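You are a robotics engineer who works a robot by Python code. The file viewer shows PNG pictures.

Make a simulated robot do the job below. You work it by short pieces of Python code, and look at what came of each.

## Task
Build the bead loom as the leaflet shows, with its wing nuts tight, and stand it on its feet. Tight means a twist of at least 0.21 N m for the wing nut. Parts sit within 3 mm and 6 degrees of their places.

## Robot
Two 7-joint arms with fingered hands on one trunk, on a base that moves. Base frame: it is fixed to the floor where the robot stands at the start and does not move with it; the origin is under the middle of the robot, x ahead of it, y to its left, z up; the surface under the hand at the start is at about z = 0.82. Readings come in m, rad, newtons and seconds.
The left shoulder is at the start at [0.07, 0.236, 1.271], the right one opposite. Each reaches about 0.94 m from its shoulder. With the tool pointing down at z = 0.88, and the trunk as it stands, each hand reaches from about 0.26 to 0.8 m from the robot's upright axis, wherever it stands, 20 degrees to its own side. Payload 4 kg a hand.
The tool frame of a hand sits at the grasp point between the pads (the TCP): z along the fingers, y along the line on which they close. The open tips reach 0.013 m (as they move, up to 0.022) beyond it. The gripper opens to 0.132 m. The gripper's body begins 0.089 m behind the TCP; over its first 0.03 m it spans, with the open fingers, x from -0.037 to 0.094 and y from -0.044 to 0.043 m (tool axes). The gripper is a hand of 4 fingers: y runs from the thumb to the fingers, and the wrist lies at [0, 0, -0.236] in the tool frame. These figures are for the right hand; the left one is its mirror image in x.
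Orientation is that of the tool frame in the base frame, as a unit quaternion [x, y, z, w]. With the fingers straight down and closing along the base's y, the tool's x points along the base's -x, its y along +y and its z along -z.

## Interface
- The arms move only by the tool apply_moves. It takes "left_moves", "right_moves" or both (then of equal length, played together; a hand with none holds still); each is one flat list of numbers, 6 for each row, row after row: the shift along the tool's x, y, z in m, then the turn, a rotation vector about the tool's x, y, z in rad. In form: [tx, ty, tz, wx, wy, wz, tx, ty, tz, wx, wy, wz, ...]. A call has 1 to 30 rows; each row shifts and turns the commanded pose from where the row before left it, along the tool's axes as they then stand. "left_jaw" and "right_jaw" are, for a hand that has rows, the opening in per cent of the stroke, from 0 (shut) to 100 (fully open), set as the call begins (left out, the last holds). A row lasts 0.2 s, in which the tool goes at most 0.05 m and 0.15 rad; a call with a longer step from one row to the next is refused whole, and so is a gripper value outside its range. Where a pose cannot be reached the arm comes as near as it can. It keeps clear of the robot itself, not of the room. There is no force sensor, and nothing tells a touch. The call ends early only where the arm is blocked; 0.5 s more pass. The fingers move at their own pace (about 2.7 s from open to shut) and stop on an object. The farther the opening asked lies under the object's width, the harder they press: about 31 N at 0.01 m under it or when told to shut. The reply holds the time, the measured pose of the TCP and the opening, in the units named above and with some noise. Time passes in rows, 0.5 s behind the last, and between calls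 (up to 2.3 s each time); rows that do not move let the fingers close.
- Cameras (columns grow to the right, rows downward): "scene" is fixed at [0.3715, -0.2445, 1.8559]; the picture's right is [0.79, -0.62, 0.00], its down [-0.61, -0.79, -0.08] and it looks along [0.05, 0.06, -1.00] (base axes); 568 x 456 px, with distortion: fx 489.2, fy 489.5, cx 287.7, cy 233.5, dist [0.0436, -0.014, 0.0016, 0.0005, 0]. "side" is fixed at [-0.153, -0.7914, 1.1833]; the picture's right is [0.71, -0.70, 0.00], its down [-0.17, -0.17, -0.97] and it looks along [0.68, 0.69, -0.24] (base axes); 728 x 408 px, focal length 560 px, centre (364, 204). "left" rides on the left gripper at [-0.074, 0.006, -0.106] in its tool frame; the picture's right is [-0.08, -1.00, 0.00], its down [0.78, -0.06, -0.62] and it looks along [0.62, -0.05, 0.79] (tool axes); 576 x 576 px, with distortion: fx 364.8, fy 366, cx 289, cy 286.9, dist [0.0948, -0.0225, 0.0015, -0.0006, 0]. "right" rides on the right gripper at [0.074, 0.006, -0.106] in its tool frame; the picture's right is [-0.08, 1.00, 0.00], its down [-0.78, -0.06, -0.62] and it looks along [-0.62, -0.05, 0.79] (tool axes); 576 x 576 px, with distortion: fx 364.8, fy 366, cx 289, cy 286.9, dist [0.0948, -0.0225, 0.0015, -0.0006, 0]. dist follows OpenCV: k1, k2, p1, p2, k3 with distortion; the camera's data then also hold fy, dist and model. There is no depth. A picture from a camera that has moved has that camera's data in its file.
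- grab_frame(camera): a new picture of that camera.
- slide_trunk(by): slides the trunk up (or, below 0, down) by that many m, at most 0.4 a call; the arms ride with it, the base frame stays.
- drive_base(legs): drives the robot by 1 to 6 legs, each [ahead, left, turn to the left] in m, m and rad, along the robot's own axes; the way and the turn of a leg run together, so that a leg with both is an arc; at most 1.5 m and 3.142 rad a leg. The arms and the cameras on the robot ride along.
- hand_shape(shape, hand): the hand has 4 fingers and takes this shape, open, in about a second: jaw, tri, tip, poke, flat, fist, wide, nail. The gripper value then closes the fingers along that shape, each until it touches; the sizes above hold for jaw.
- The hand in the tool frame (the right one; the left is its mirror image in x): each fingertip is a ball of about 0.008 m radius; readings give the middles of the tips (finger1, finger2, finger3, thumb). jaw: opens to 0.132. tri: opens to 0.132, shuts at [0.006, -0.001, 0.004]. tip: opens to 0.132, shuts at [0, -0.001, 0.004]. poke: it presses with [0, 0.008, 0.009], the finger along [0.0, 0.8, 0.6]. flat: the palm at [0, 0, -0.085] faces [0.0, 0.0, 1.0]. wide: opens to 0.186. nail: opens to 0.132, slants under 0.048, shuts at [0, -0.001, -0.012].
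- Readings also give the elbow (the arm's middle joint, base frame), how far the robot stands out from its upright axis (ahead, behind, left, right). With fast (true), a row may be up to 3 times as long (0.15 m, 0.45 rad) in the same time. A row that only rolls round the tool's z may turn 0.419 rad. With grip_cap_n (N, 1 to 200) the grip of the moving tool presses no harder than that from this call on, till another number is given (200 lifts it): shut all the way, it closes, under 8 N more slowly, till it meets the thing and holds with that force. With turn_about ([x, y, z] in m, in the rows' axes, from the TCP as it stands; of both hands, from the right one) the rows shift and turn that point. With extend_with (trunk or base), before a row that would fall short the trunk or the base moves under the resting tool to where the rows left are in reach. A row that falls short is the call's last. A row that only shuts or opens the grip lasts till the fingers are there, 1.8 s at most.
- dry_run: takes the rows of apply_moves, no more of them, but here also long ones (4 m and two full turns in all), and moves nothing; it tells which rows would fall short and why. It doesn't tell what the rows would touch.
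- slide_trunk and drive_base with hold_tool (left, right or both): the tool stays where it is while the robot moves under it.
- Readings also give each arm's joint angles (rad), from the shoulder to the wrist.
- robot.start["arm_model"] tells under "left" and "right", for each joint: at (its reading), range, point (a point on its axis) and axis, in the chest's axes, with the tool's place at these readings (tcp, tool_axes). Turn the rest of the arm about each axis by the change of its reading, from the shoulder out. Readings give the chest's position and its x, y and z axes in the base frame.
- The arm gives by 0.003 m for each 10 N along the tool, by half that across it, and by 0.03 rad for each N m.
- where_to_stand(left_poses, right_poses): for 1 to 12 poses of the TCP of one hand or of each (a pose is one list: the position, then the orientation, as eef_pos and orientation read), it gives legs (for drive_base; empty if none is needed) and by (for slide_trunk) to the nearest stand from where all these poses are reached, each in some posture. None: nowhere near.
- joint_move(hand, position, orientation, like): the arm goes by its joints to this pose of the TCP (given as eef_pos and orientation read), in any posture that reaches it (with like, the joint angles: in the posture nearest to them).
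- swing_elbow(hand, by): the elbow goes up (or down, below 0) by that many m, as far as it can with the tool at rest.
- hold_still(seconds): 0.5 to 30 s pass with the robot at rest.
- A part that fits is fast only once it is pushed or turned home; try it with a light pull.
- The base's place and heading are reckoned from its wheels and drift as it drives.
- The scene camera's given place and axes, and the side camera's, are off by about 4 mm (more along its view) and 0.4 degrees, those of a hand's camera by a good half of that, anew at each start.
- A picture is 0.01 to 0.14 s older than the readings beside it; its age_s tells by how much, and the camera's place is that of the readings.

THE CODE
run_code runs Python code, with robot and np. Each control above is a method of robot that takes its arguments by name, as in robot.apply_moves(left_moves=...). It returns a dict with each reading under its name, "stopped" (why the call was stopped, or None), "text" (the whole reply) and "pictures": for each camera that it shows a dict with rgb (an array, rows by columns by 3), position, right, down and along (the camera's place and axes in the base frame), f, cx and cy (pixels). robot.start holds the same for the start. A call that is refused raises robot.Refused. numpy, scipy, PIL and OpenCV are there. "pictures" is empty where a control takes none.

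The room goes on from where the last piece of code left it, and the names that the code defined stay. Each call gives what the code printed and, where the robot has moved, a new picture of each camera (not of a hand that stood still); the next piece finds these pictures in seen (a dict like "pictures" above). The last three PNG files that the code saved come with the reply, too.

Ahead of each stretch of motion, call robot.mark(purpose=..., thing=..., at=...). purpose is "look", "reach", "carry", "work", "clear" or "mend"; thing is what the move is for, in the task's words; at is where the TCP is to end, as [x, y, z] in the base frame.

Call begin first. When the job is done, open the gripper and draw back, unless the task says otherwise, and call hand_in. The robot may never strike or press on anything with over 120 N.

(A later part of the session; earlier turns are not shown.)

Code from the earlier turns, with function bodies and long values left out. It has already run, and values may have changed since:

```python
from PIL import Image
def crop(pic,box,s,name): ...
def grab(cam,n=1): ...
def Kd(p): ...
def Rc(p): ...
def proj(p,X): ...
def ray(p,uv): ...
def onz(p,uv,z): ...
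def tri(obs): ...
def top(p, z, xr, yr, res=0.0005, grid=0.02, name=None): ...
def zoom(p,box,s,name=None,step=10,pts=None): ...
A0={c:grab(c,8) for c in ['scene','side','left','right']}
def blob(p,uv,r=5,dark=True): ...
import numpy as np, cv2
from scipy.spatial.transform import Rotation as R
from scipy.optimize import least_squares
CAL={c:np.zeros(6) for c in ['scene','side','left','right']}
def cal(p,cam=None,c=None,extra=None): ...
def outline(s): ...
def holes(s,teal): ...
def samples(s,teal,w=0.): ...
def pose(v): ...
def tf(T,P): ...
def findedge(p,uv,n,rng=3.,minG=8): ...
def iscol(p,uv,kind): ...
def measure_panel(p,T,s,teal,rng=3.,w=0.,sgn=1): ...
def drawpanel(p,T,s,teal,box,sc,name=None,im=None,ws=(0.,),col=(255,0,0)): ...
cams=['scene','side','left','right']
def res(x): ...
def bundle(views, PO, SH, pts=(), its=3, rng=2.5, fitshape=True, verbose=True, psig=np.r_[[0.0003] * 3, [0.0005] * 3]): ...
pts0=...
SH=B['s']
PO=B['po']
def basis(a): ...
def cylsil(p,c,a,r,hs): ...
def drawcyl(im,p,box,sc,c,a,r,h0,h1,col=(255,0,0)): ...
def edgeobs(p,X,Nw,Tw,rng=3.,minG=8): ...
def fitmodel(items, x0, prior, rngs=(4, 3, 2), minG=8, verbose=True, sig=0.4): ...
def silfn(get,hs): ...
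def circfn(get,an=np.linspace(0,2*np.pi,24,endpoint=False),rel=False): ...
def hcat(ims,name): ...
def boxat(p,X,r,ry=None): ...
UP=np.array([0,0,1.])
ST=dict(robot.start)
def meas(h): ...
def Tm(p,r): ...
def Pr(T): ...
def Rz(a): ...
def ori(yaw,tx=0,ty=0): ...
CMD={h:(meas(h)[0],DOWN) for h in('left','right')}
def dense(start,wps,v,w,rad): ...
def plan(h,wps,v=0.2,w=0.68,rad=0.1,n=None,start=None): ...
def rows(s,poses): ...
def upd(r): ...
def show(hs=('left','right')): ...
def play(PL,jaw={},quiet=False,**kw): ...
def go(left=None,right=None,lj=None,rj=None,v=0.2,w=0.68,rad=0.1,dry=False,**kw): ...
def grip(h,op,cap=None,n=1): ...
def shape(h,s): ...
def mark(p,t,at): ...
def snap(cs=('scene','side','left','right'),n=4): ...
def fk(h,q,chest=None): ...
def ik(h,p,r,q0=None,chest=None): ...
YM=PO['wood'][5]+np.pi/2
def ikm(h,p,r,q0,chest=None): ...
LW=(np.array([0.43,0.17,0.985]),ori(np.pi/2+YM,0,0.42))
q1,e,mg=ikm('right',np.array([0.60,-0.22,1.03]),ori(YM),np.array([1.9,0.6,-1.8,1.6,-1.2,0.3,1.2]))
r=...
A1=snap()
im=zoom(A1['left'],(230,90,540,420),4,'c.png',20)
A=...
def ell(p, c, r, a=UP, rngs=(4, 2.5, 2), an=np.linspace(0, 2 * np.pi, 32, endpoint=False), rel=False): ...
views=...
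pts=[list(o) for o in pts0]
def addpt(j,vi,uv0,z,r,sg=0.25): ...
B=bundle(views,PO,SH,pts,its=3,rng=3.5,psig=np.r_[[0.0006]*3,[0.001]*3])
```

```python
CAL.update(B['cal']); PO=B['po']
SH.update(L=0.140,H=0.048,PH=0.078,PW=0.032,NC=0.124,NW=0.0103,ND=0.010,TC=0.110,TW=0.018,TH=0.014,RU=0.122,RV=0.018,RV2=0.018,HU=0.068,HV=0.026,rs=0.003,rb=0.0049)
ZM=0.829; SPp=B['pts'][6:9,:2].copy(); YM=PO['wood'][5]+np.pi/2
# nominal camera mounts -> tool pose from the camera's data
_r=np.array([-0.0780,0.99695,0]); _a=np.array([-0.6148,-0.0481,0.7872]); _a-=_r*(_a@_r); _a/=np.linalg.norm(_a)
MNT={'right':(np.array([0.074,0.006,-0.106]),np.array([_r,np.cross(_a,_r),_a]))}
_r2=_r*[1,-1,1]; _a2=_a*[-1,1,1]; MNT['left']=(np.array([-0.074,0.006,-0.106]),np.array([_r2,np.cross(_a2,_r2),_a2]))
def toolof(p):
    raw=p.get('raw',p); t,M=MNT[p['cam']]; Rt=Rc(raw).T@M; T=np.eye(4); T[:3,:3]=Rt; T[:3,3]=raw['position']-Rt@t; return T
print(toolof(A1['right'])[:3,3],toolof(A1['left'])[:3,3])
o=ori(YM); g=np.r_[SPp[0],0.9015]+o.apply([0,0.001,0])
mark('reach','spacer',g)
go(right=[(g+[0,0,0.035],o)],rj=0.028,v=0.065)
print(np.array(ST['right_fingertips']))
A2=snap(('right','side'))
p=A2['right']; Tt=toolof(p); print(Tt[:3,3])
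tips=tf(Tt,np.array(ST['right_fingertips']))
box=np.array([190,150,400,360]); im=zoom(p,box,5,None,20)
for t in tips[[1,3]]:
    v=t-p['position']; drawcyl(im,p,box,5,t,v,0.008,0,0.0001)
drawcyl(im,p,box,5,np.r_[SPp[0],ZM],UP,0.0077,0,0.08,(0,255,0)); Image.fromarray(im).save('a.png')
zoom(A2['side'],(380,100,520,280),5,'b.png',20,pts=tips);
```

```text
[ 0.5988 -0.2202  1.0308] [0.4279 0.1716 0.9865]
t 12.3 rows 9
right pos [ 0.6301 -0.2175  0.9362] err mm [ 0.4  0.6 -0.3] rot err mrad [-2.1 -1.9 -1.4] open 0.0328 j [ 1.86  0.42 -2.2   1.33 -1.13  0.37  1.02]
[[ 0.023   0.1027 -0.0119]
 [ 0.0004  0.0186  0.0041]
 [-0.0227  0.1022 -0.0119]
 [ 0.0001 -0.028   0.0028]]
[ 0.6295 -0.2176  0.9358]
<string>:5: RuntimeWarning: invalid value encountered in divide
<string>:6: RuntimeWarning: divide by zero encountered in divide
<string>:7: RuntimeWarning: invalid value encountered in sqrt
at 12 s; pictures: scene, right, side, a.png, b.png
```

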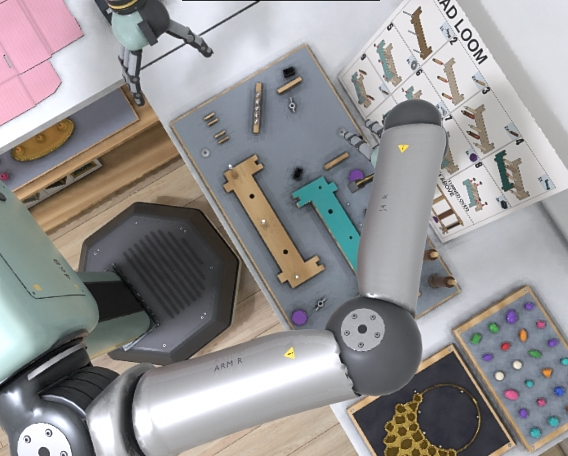

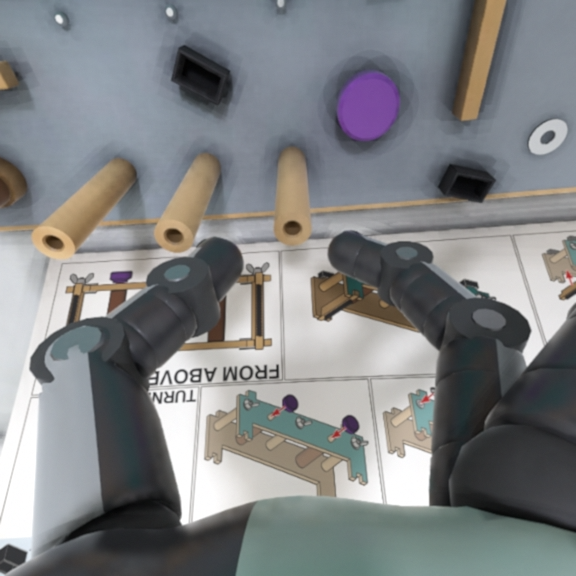

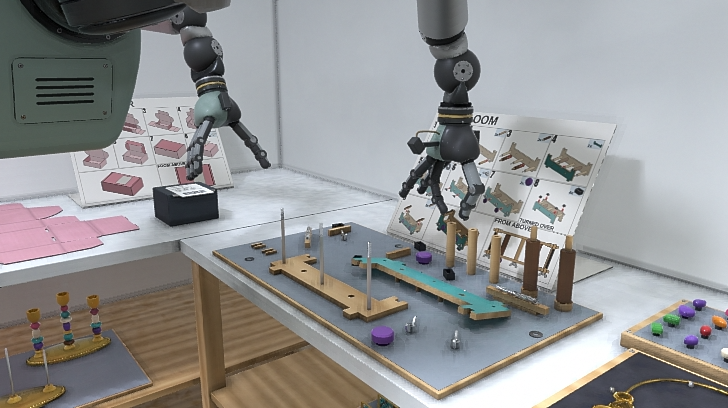

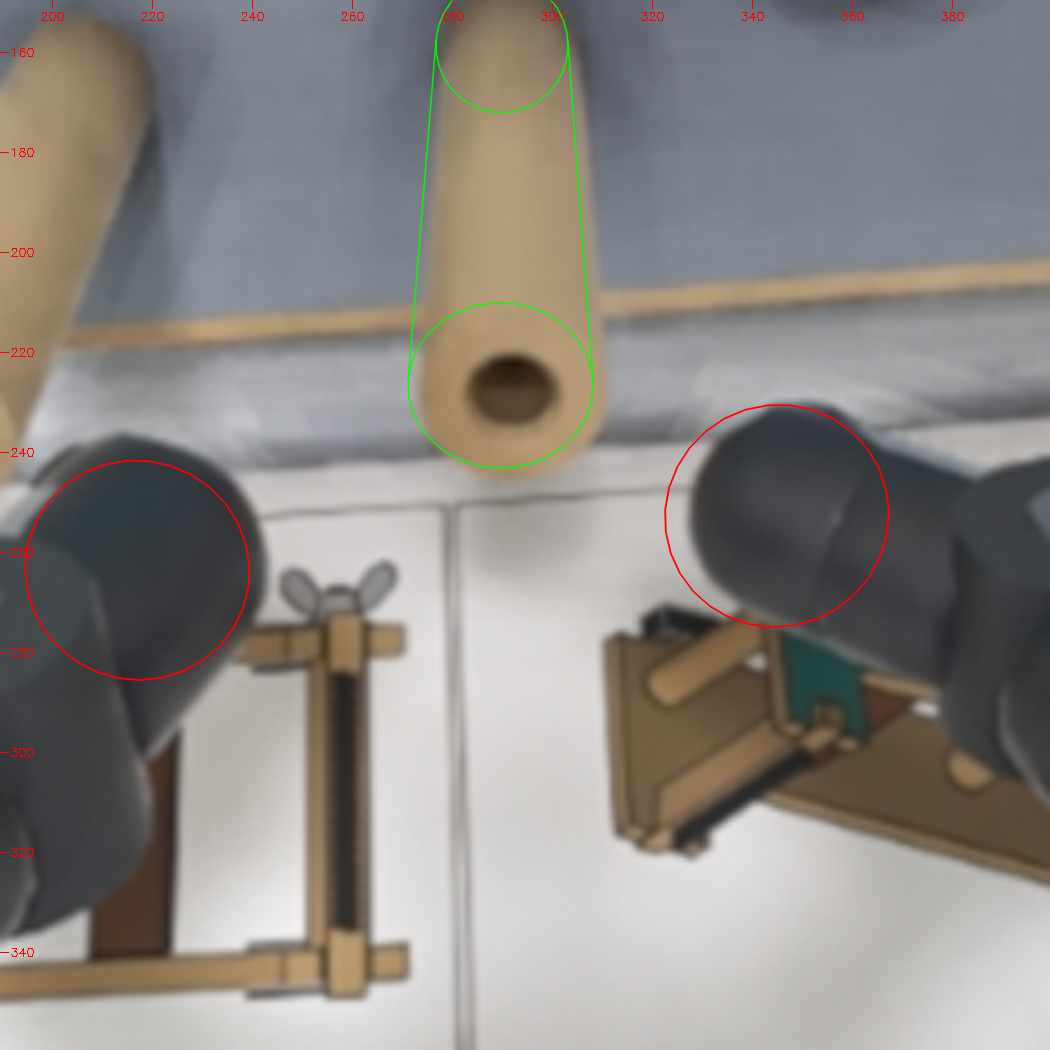

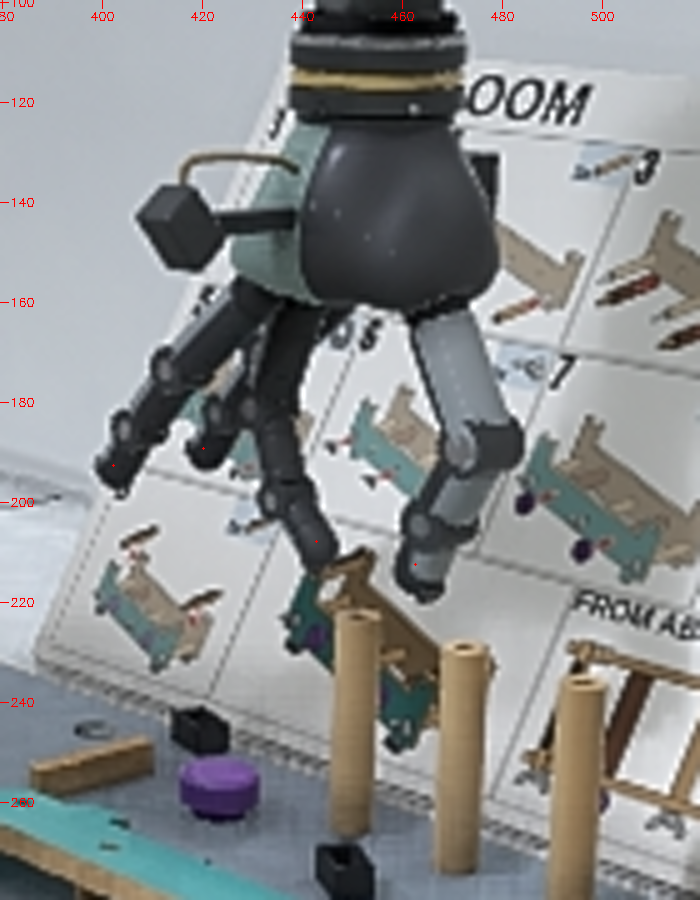

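```python
g=np.r_[SPp[0],0.9015]+o.apply([0,0.0028,0])
go(right=[(g,o)],v=0.06)
print(np.array(ST['right_fingertips']))
A3=snap(('right','side'))
def showtips(p,im,box,s,st=None):
    st=st or p['st']; h=p['cam'] if p['cam'] in('left','right') else 'right'; Tt=toolof(p)
    for t in tf(Tt,np.array(st[h+'_fingertips'])):
        e,f,a=basis(t-p['position']); an=np.linspace(0,2*np.pi,32); q=(proj(p,t+0.008*(np.outer(np.cos(an),e)+np.outer(np.sin(an),f)))-box[:2]+0.5)*s-0.5
        if np.abs(q).max()<1e4: cv2.polylines(im,[np.round(q*16).astype(np.int32)],False,(255,0,0),1,cv2.LINE_AA,4)
    return im
p=A3['right']; box=np.array([190,150,400,360]); im=zoom(p,box,4,None,20); showtips(p,im,box,4)
drawcyl(im,p,box,4,np.r_[SPp[0],ZM],UP,0.0077,0,0.08,(0,255,0)); Image.fromarray(im).save('a.png')
```

```text
t 13.6 rows 5
right pos [ 0.6295 -0.2169  0.9007] err mm [-0.4 -0.6 -0.8] rot err mrad [-2.1 -1.9 -1.4] open 0.0292 j [ 1.78  0.42 -2.17  1.3  -1.12  0.31  1.01]
[[ 0.023   0.1026 -0.0127]
 [-0.0008  0.0218  0.0044]
 [-0.023   0.1035 -0.0133]
 [-0.0002 -0.0247  0.0035]]
at 14 s; pictures: scene, right, side, a.png
```

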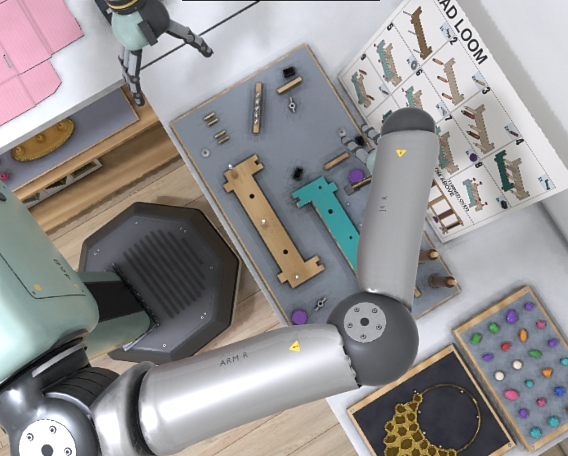

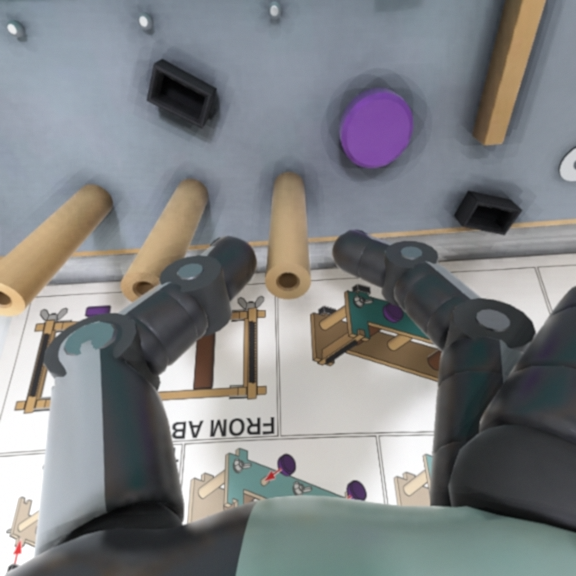

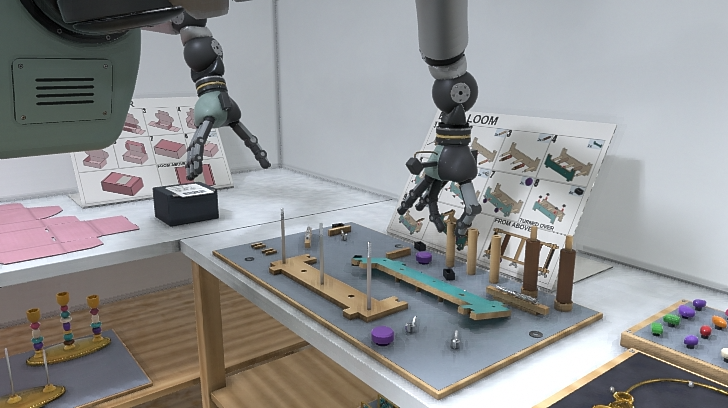

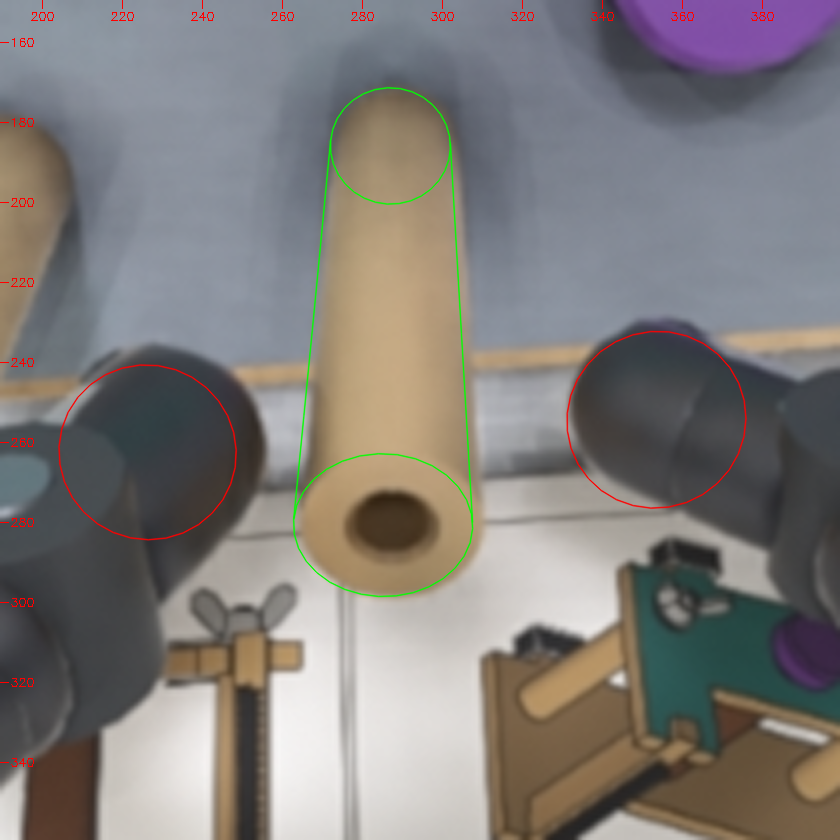

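```python
g=g+o.apply([0,-0.0022,0])
play({'right':[(g,o)]},quiet=True)
grip('right',0,cap=7)
A4=snap(('right','side'))
p=A4['right']; box=np.array([190,150,400,360]); im=zoom(p,box,4,None,20); showtips(p,im,box,4)
drawcyl(im,p,box,4,np.r_[SPp[0],ZM],UP,0.0077,0,0.08,(0,255,0)); Image.fromarray(im).save('a.png')
```

```text
t 16.0 rows 1
right pos [ 0.6303 -0.2174  0.9019] err mm [0.7 1.1 0.4] rot err mrad [-2.1 -1.9 -1.4] open 0.0146 j [ 1.78  0.43 -2.17  1.3  -1.12  0.31  1.  ]
[[ 0.0231  0.0929 -0.0037]
 [ 0.0002  0.0134  0.0037]
 [-0.0235  0.0933 -0.0037]
 [-0.0006 -0.0167  0.0027]]
at 16 s; pictures: scene, right, side, a.png
```

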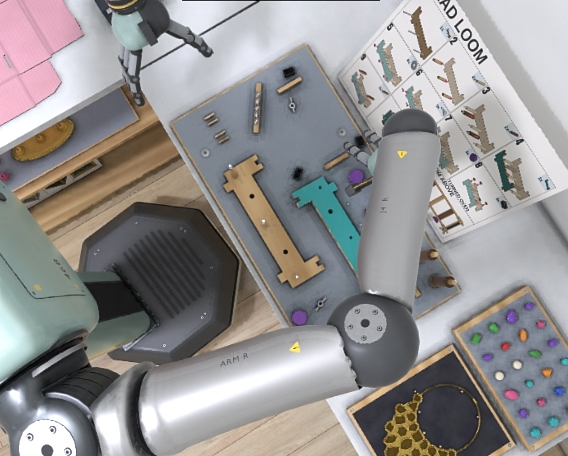

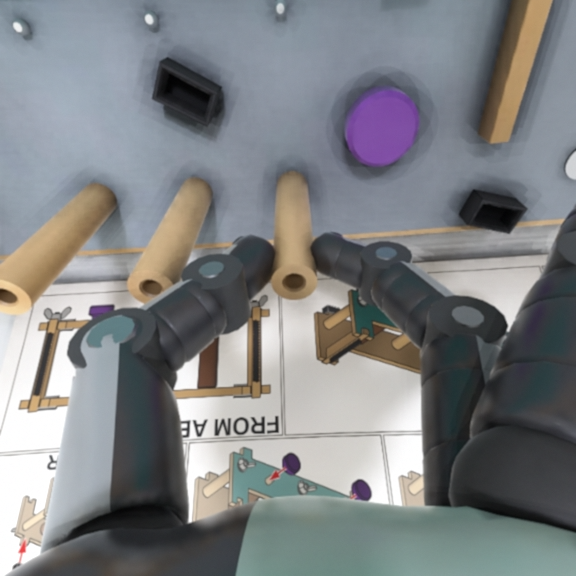

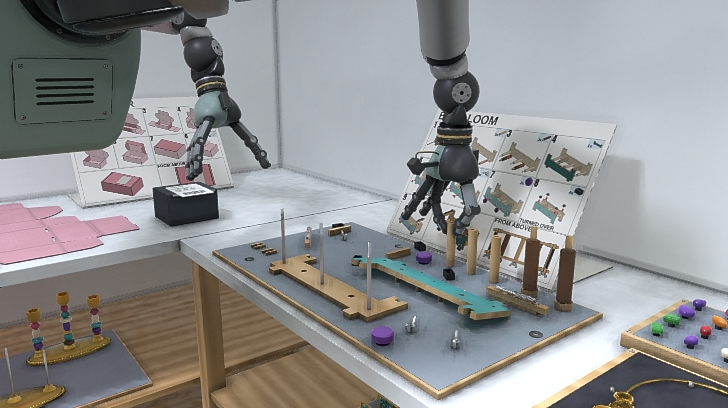

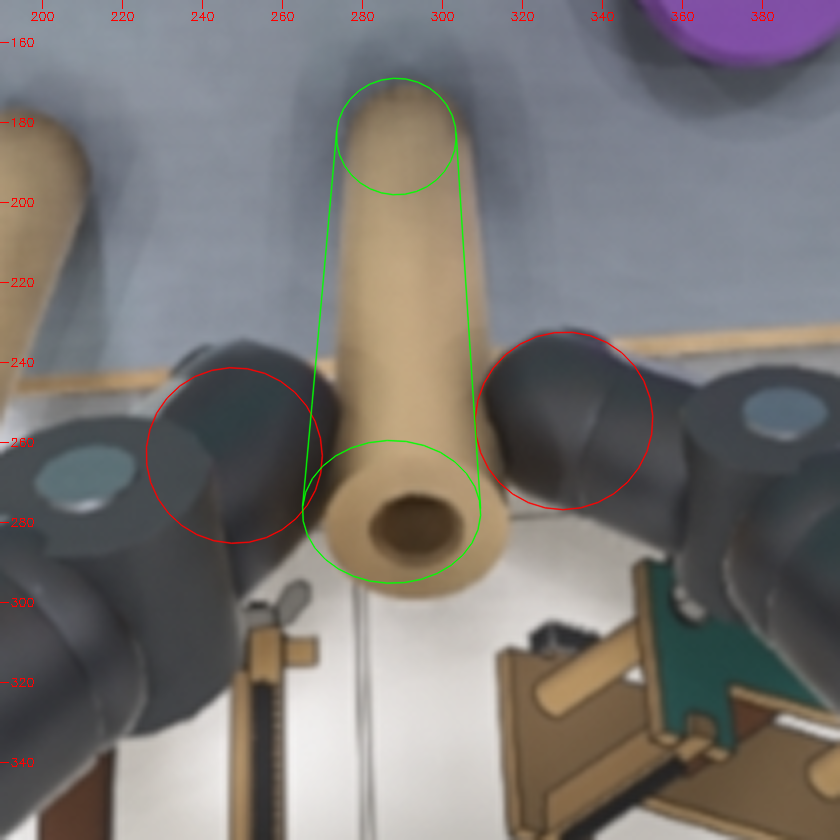

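```python
def rodp(i,w=0.102,T=None): return tf(pose(PO['wood']) if T is None else T,[i*0.122,0.018,w])
tip=rodp(-1); print(tip)
t=tip+[0,0,0.0725+0.005]
mark('carry','spacer',tip+[0,0,-0.03])
go(right=[(g+[0,0,0.04],o,0.1),(g+[-0.04,0.04,0.115],o),(t+[0.01,-0.01,0.012],o),(t,o,0.05)])
A5=snap()
ims=[]
for c,r_,s in[('right',70,5),('left',45,8),('side',45,8)]:
    p=A5[c]; box=boxat(p,tip+[0,0,0.03],r_,int(r_*1.5)); ims.append(zoom(p,box,s*0.7,None,20))
hcat(ims,'a.png')
```

```text
[ 0.4094 -0.0199  0.9403]
t 19.4 rows 14
right pos [ 0.4093 -0.0196  1.017 ] err mm [-0.1  0.3 -0.8] rot err mrad [0.2 4.  0.6] open 0.0136 j [ 2.05  0.25 -1.89  2.06 -1.18  0.32  1.92]
at 19 s; pictures: scene, right, side, a.png
```

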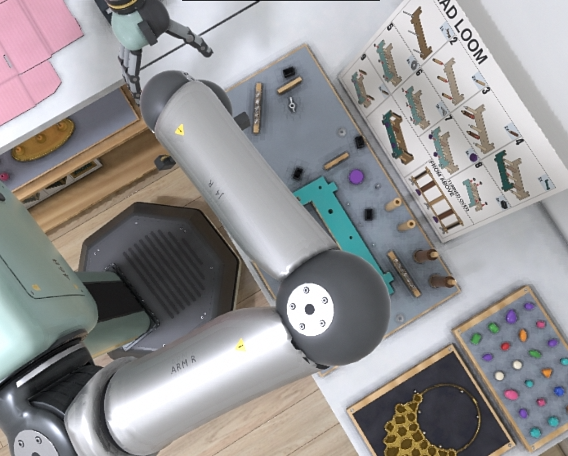

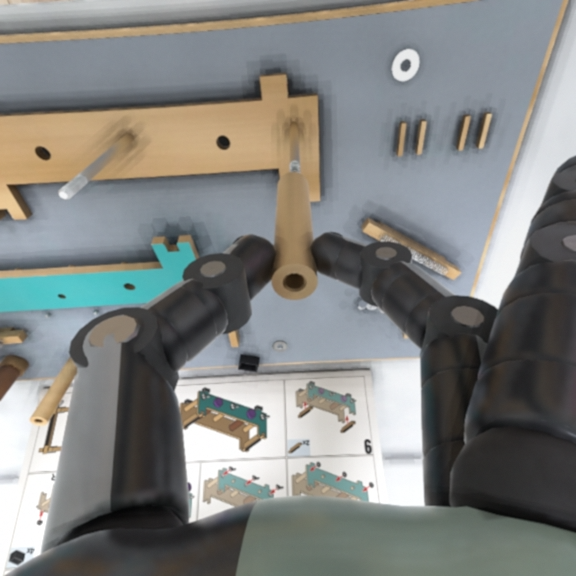

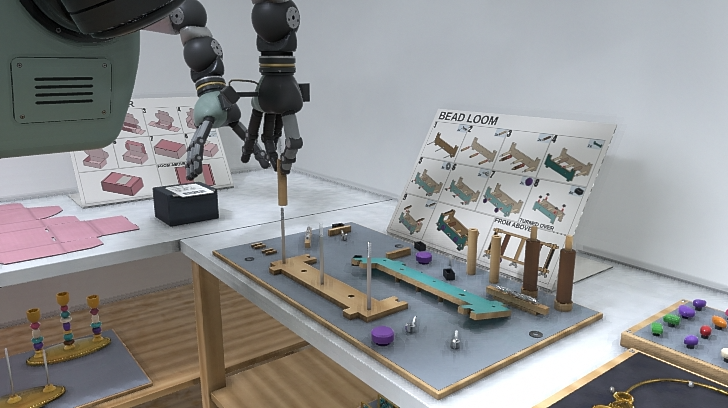

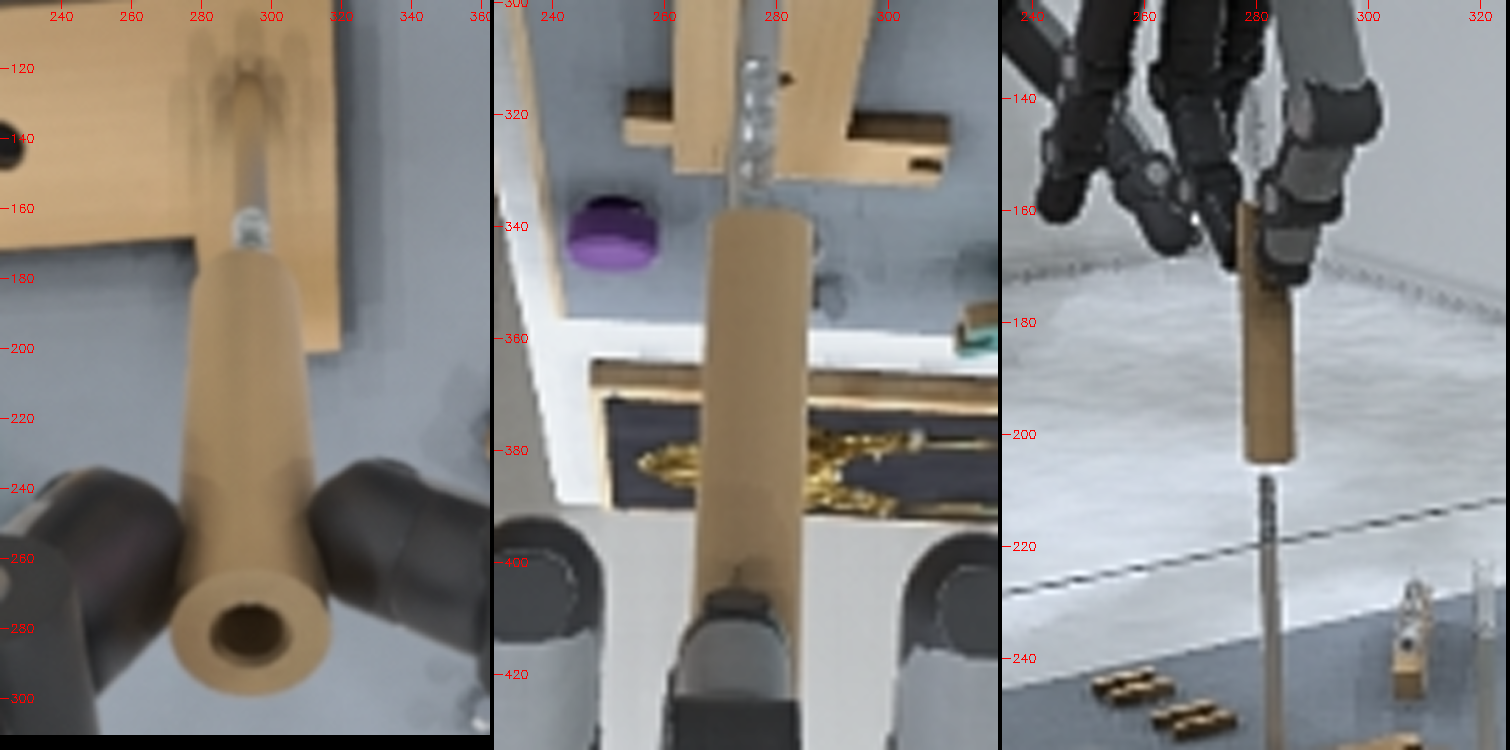

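```python
def loc(p,objs,rngs=(4,2.5,2),ps=np.r_[[0.0012]*3,[0.002]*3],verbose=True,extra=()):
    # refine one picture's camera pose on known panels: objs = [(T,teal)]
    x=np.zeros(6)
    for rng in rngs:
        q=cal(p,extra=x); ms=[(T,t)+measure_panel(q,T,SH,t,rng) for T,t in objs]
        Xs=[tf(T,samples(SH,t)[0][idx]) for T,t,idx,e,n in ms]
        ex=[(f(None,q)[0],)+edgeobs(q,*f(None,q),rng=min(rng,2.5)) for f in extra]
        def res(x,split=False):
            q=cal(p,extra=x); r=[((proj(q,X)-m[3])*m[4]).sum(1)/0.4 for X,m in zip(Xs,ms) if len(X)]+[((proj(q,X)-e)*n).sum(1)[g]/0.4 for X,e,n,g in ex]
            r=np.concatenate(r) if r else np.zeros(0)
            if split: return r
            return np.r_[np.sign(r)*np.sqrt(np.log1p(r*r)),x/ps]
        x=least_squares(res,x,x_scale=0.001).x
    r=res(x,True)
    if verbose: print(' loc',p['cam'],len(r),'med %.2f'%(np.median(np.abs(r))*0.4 if len(r) else -1),np.round(x*1000,1))
    q=cal(p,extra=x); q['ex']=x; return q
TW=pose(PO['wood']); TT=pose(PO['teal'])
def locall(A,objs): return {c:(loc(p,objs) if c in('left','right') else p) for c,p in A.items()}
def ax(x): return np.array([x[3],x[4],1.])/np.linalg.norm([x[3],x[4],1.])
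def fittube(L,c0,r=0.0076,Ln=0.08,h0=0.003,h1=0.05,cs=('right','left','side'),topr=None):
    g=lambda x:(x[:3],ax(x),x[5])
    it=[(L[c],silfn(g,np.linspace(h0,h1,20))) for c in cs]
    it+=[(L[c],circfn(g,np.linspace(-0.9,0.9,9),True)) for c in cs]
    it.append((L['right'],circfn(lambda x:(x[:3]+ax(x)*Ln,ax(x),x[5]),np.linspace(np.pi-1.3,np.pi+1.3,15),True)))
    return fitmodel(it,np.r_[c0,0,0,r],[0.003,0.003,0.003,0.05,0.05,0.0005],rngs=(4,3,2))
def fitrod(L,c,cs=('right','left','side'),h=(0.06,0.095)):
    g=lambda x:([x[0],x[1],c[2]],UP,x[2])
    return fitmodel([(L[k],silfn(g,np.linspace(h[0],h[1] if k!='right' else 0.08,16))) for k in cs],np.r_[c[:2],0.0026],[0.001,0.001,0.0005],rngs=(2,1.5))
L=locall(A5,[(TW,False),(TT,True)])
x=fittube(L,tip+[0,0,0.004]); print('tube',x,'off mm',(x[:3]-tip)*1000)
xr=fitrod(L,rodp(-1,0)); print('rod',xr,(xr[:2]-tip[:2])*1000)
def view3(L,X,draw,cs=(('right',50,5),('left',32,8),('side',32,8)),name='a.png',asp=1.4):
    ims=[]
    for c,r_,s in cs:
        p=L[c]; box=boxat(p,X,r_,int(r_*asp)); im=zoom(p,box,s,None,20); draw(im,p,box,s); ims.append(im)
    hcat(ims,name)
view3(L,tip+[0,0,0.015],lambda im,p,b,s:(drawcyl(im,p,b,s,x[:3],ax(x),x[5],0,0.08),drawcyl(im,p,b,s,tip,UP,0.0026,-0.1,0,(0,255,0))))
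```

```text
loc left 343 med 0.10 [ 0.3  0.  -0.8  0.3  0.8 -1.1]
 loc right 197 med 0.10 [-0.5  0.4  0.3  1.8 -0.5  0.8]
  fit: [('right', 38, 0.14), ('left', 40, 0.35), ('side', 40, 0.15), ('right', 7, 0.15), ('left', 9, 0.13), ('side', 9, 0.05), ('right', 15, 0.07)]
tube [ 0.4105 -0.0212  0.945   0.0131  0.003   0.0078] off mm [ 1.1162 -1.3943  4.7327]
  fit: [('right', 32, 0.08), ('left', 32, 0.4), ('side', 32, 0.12)]
rod [ 0.4096 -0.0197  0.0028] [0.24   0.1302]
at 19 s; pictures: a.png
```

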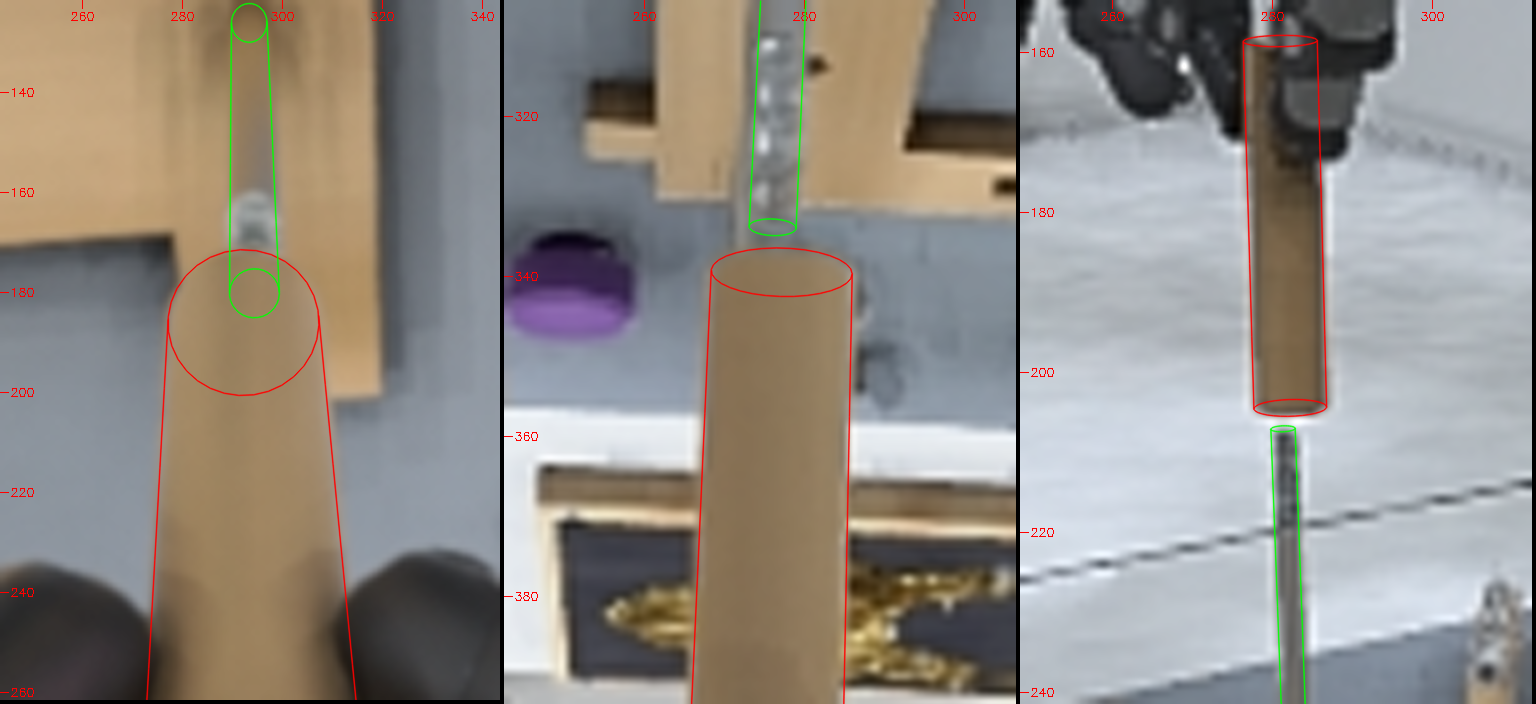

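```python
def adj(h,pivot,shift,rv=(0,0,0),base=None):
    p,q=base or CMD[h]; D=R.from_rotvec(rv); return (np.array(pivot)+D.apply(p-pivot)+np.array(shift),D*q)
p1,q1=adj('right',x[:3],[-0.001,0.0013,0],np.cross(ax(x),UP))
play({'right':[(p1,q1)]*2+[(p1-[0,0,d],q1) for d in(0.003,0.006,0.009,0.013,0.018,0.024)]})
A6=snap(); L=locall(A6,[(TW,False),(TT,True)])
x=fittube(L,tip+[0,0,-0.019],h1=0.04); print('tube',x,'off mm',(x[:3]-tip)*1000)
view3(L,tip+[0,0,0.0],lambda im,p,b,s:(drawcyl(im,p,b,s,x[:3],ax(x),x[5],0,0.08),drawcyl(im,p,b,s,tip,UP,0.0026,-0.1,0,(0,255,0))))
```

```text
t 21.3 rows 8
right pos [ 0.4061 -0.0181  0.9941] err mm [-1.3  0.7  0.4] rot err mrad [-3.5  5.1 -1.4] open 0.0136 j [ 2.01  0.24 -1.92  2.08 -1.16  0.25  1.94]
 loc left 342 med 0.11 [ 0.6  1.   0.9  0.8 -0.3  0.1]
 loc right 208 med 0.09 [-0.3 -0.6  0.3  2.7 -0.2 -0.6]
  fit: [('right', 34, 0.19), ('left', 40, 0.26), ('side', 40, 0.14), ('right', 7, 0.4), ('left', 9, 0.18), ('side', 9, 0.46), ('right', 15, 0.05)]
tube [ 0.4093 -0.0207  0.9219 -0.0083  0.0221  0.0078] off mm [ -0.0573  -0.8556 -18.3274]
at 21 s; pictures: scene, right, side, a.png
```

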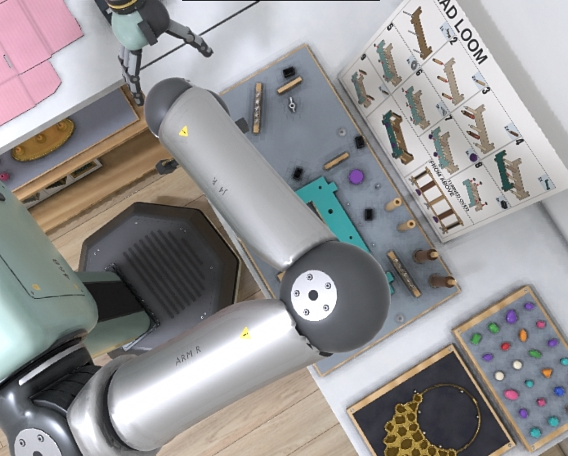

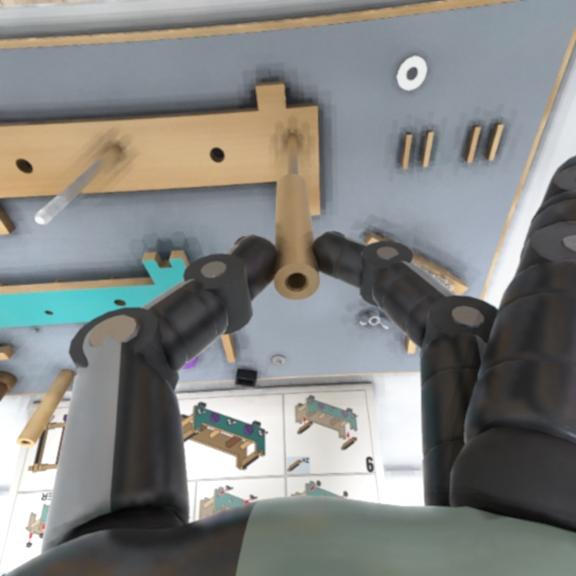

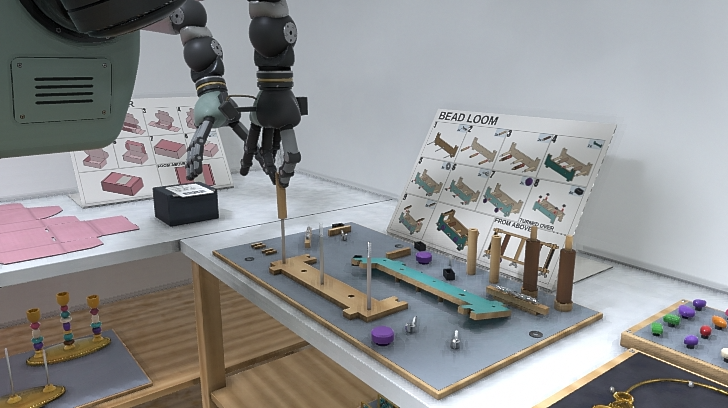

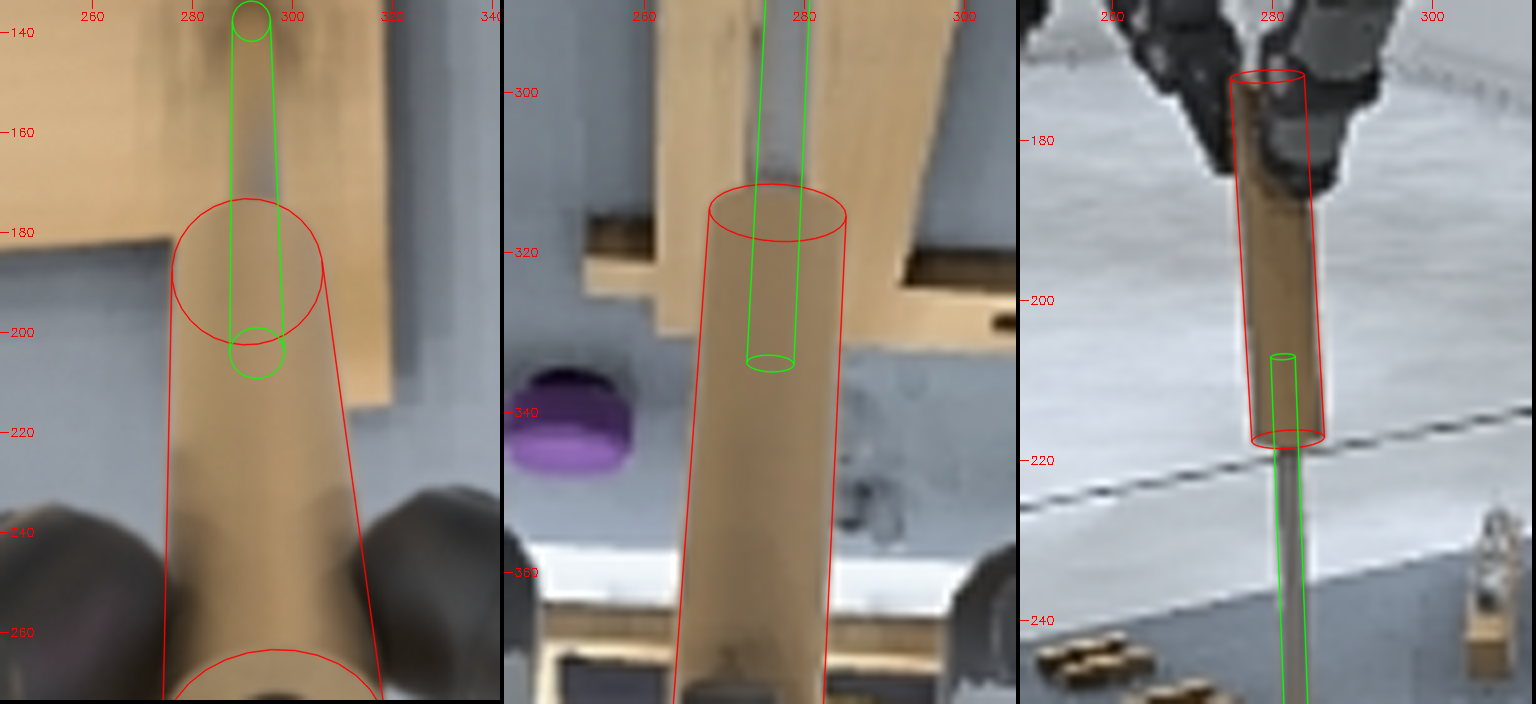

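```python
def tool_true(p):
    # tool pose that goes with a calibrated (or located) picture
    q=cal(p); D=np.eye(4); Tc=np.eye(4); Tc[:3,:3]=Rc(q).T; Tc[:3,3]=q['position']; Tl=np.eye(4); Tl[:3,:3]=Rc(p).T; Tl[:3,3]=p['position']
    return Tl@np.linalg.inv(Tc)@toolof(p)
L5=locall(A5,[(TW,False),(TT,True)]); x5=fittube(L5,tip+[0,0,0.004]); Ti=np.linalg.inv(tool_true(L5['right']))
print('tube in tool: bottom',tf(Ti,x5[:3]),'top',tf(Ti,x5[:3]+ax(x5)*0.08))
p1,q1=CMD['right']; dz=x[2]-0.8385
go(right=[(p1+[0.0006,-0.0006,-0.02],q1,0.05),(p1+[0.0006,-0.0006,-dz+0.008],q1,0.09),(p1+[0.0006,-0.0006,-dz],q1,0.03)])
mark('clear','spacer',CMD['right'][0]+[0,0,0.06])
grip('right',0.028)
p1=CMD['right'][0]; g=np.r_[SPp[1],0.9015]
mark('reach','spacer',g)
go(right=[(p1+[0,0,0.065],o,0.15),(g+[-0.03,0.03,0.075],o),(g+[0,0,0.03],o,0.12)])
A7=snap()
def tubeoff(p,c,z=0.909,r=0.0036):
    uv,rr=ell(p,np.r_[c[:2],z],r,rngs=(6,3,2)); X=onz(p,uv,z); return X,tf(np.linalg.inv(toolof(p)),X),rr
print(tubeoff(A7['right'],SPp[1]))
```

```text
loc left 343 med 0.10 [ 0.3  0.  -0.8  0.3  0.8 -1.1]
 loc right 197 med 0.10 [-0.5  0.4  0.3  1.8 -0.5  0.8]
  fit: [('right', 38, 0.14), ('left', 40, 0.35), ('side', 40, 0.15), ('right', 7, 0.15), ('left', 9, 0.13), ('side', 9, 0.05), ('right', 15, 0.07)]
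tube in tool: bottom [-0.0021 -0.0003  0.0725] top [-0.0028 -0.0001 -0.0075]
t 23.4 rows 8
right pos [ 0.4085 -0.0179  0.91  ] err mm [ 0.5  1.5 -0.3] rot err mrad [-3.5  5.1 -1.4] open 0.0136 j [ 1.86  0.19 -2.04  2.01 -1.09  0.07  1.9 ]
t 24.9 rows 1
right pos [ 0.4097 -0.0185  0.9098] err mm [ 1.7  0.9 -0.5] rot err mrad [-3.6  3.1 -1.4] open 0.0283 j [ 1.85  0.18 -2.04  2.01 -1.09  0.07  1.9 ]
[[ 0.023   0.1014 -0.011 ]
 [ 0.0004  0.0221  0.0054]
 [-0.0228  0.1006 -0.0104]
 [ 0.0002 -0.0232  0.0029]]
t 28.2 rows 14
right pos [ 0.6235 -0.2678  0.933 ] err mm [-0.7  1.   1.5] rot err mrad [ 0.2  4.  -1.4] open 0.0283 j [ 1.86  0.53 -2.2   1.35 -1.15  0.35  0.93]
(array([ 0.6238, -0.2686,  0.909 ]), array([-0.0012,  0.0004,  0.0236]), np.float64(0.0034057154625627296))
at 28 s; pictures: scene, right, side
```

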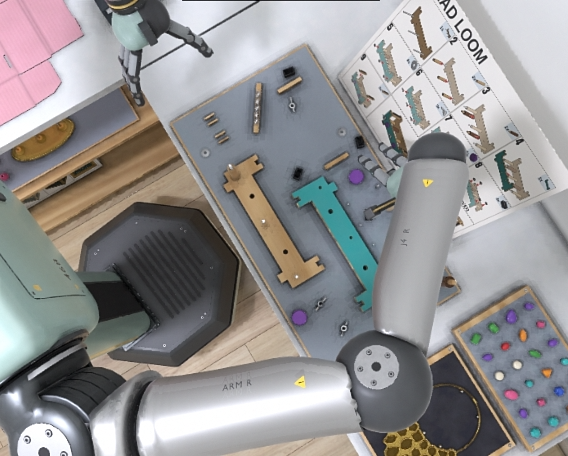

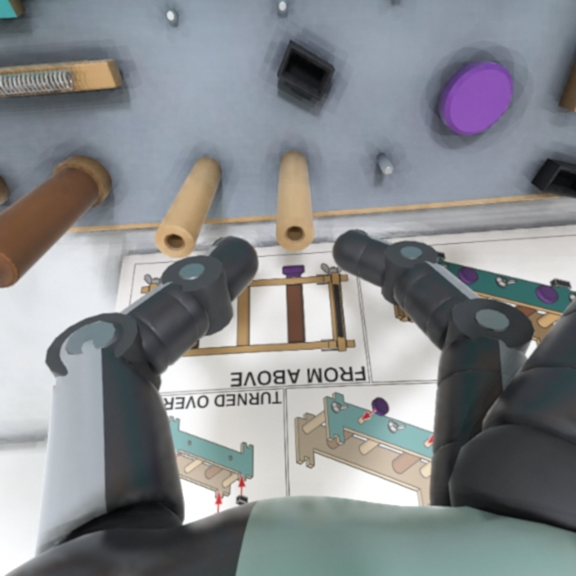

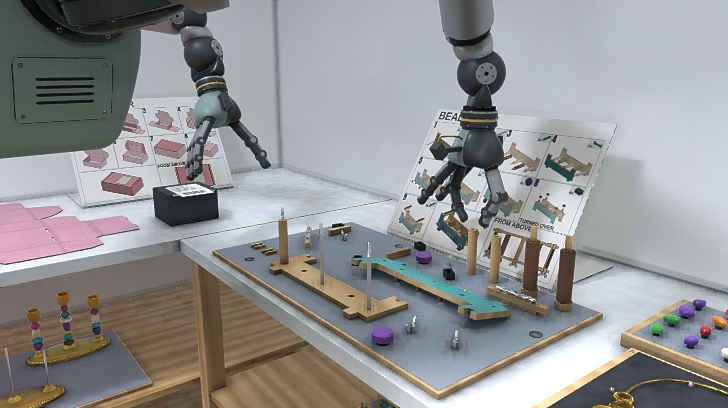

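```python
def picktube(off,ztool=-0.0075,cap=7):
    p,q=CMD['right']; g=p+q.apply([off[0]-0.0004,off[1],off[2]-ztool])
    go(right=[(g,q)],v=0.06); grip('right',0,cap=cap); return g
g=picktube(tubeoff(A7['right'],SPp[1])[1])
tip=rodp(0); t=tip+[0,0,0.0725+0.005]
mark('carry','spacer',tip+[0,0,-0.03])
go(right=[(g+[0,0,0.04],o,0.1),(g+[-0.04,0.02,0.115],o),(t+[0.012,-0.005,0.012],o),(t,o,0.05)])
def looktube(dz=0.004,h1=0.05):
    global A,L,x
    A=snap(); L=locall(A,[(TW,False),(TT,True)])
    x=fittube(L,tip+[0,0,dz],h1=h1); print('tube',x,'off mm',(x[:3]-tip)*1000)
    view3(L,tip+[0,0,0.015],lambda im,p,b,s:(drawcyl(im,p,b,s,x[:3],ax(x),x[5],0,0.08),drawcyl(im,p,b,s,tip,UP,0.0026,-0.1,0,(0,255,0))))
looktube()
```

```text
t 29.3 rows 4
right pos [ 0.6249 -0.269   0.8998] err mm [-0.9 -0.5 -0.6] rot err mrad [ 0.2  4.  -1.4] open 0.0283 j [ 1.79  0.52 -2.2   1.31 -1.11  0.32  0.92]
t 30.8 rows 1
right pos [ 0.6249 -0.2689  0.8999] err mm [-0.9 -0.4 -0.5] rot err mrad [ 0.2  4.  -1.4] open 0.0142 j [ 1.79  0.52 -2.2   1.31 -1.11  0.32  0.92]
[[ 0.023   0.0952 -0.0058]
 [-0.0001  0.0124  0.0039]
 [-0.0229  0.0954 -0.0054]
 [-0.0005 -0.0168  0.0026]]
t 33.9 rows 13
right pos [ 0.3941 -0.1422  1.0168] err mm [-0.8 -1.2 -1. ] rot err mrad [ 2.1  1.9 -1.4] open 0.0136 j [ 2.1   0.62 -1.96  2.3  -1.23  0.27  1.77]
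 loc left 343 med 0.10 [ 0.2  0.6 -1.   0.9  0.2 -0.3]
 loc right 244 med 0.11 [-1.2  0.7 -0.8  0.8  2.3 -1.1]
  fit: [('right', 40, 0.17), ('left', 40, 0.21), ('side', 40, 0.17), ('right', 8, 0.34), ('left', 9, 0.09), ('side', 9, 0.16), ('right', 15, 0.07)]
tube [ 0.3924 -0.1439  0.9475 -0.0087  0.0037  0.008 ] off mm [-2.5364 -2.8678  7.2691]
at 34 s; pictures: scene, right, side, a.png
```

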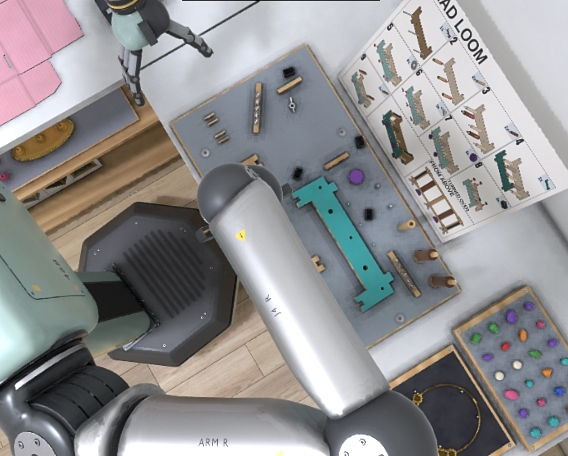

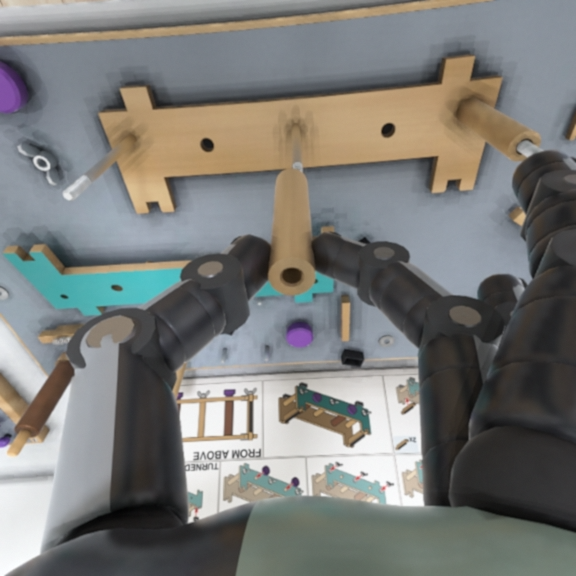

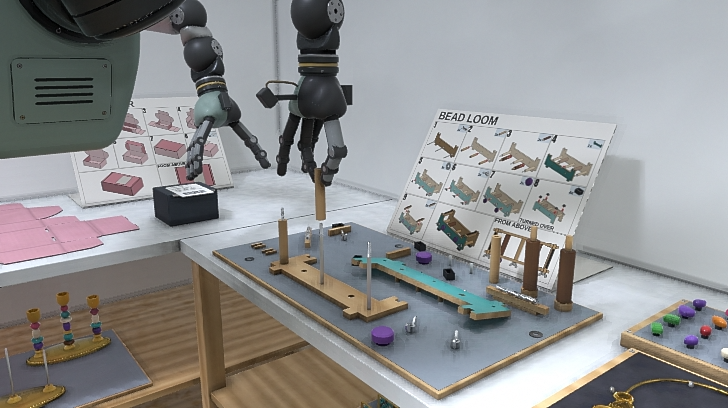

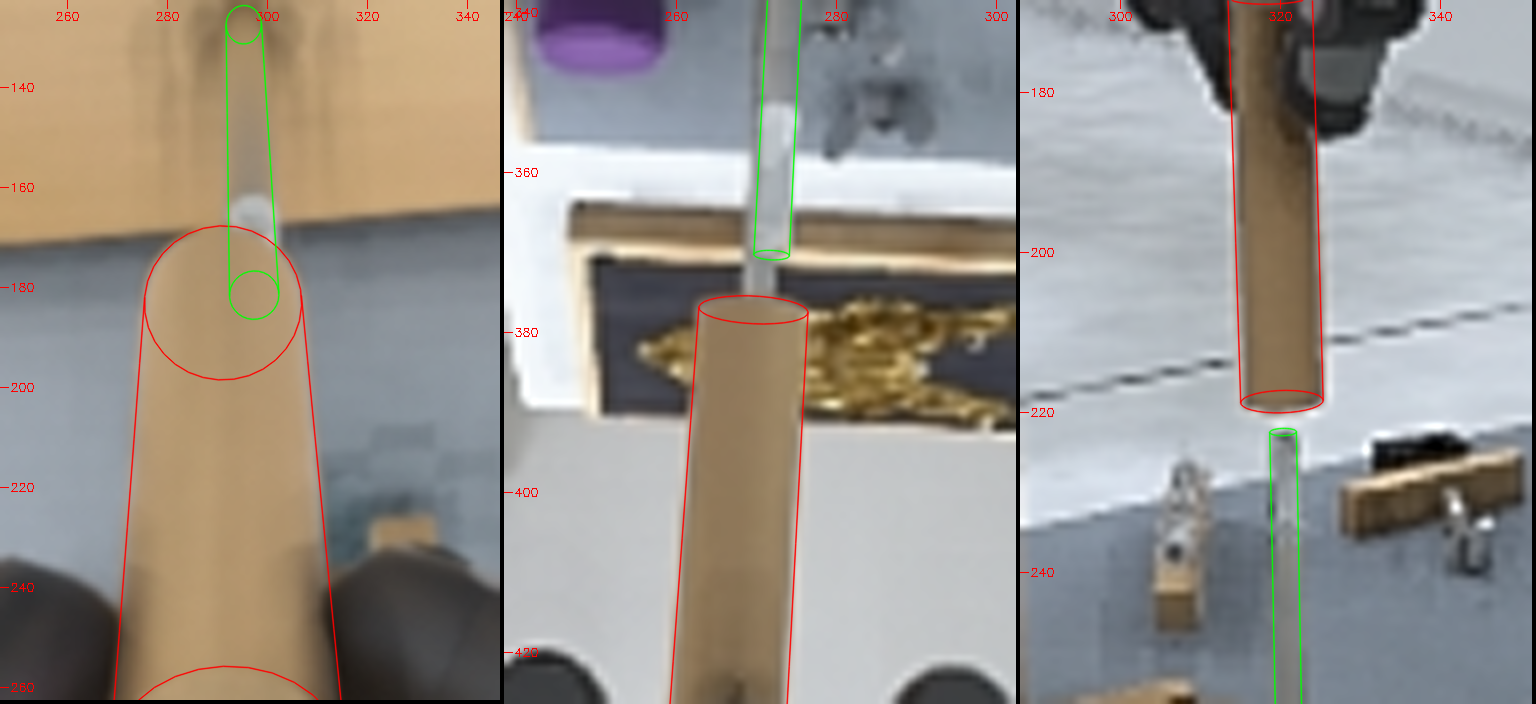

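```python
def centre(gap=0.0025):
    d=tip+[0,0,gap]-x[:3]; p1,q1=adj('right',x[:3],d,np.cross(ax(x),UP))
    go(right=[(p1,q1)],v=0.02)
centre(); looktube(0.0025)
```

```text
t 34.9 rows 3
right pos [ 0.3965 -0.1366  1.0134] err mm [-1.6  1.8  0.4] rot err mrad [-0.9  3.1  0.7] open 0.0136 j [ 2.09  0.6  -1.98  2.28 -1.21  0.27  1.76]
 loc left 339 med 0.10 [ 0.2  0.5 -1.   0.9  0.3 -0.3]
 loc right 242 med 0.11 [-1.6  0.6 -0.2  2.1  1.5 -1. ]
  fit: [('right', 40, 0.13), ('left', 40, 0.19), ('side', 40, 0.2), ('right', 9, 0.21), ('left', 9, 0.39), ('side', 9, 0.12), ('right', 15, 0.09)]
tube [ 0.3952 -0.1424  0.9429  0.01    0.0578  0.008 ] off mm [ 0.2679 -1.3712  2.6561]
at 35 s; pictures: scene, right, side, a.png
```

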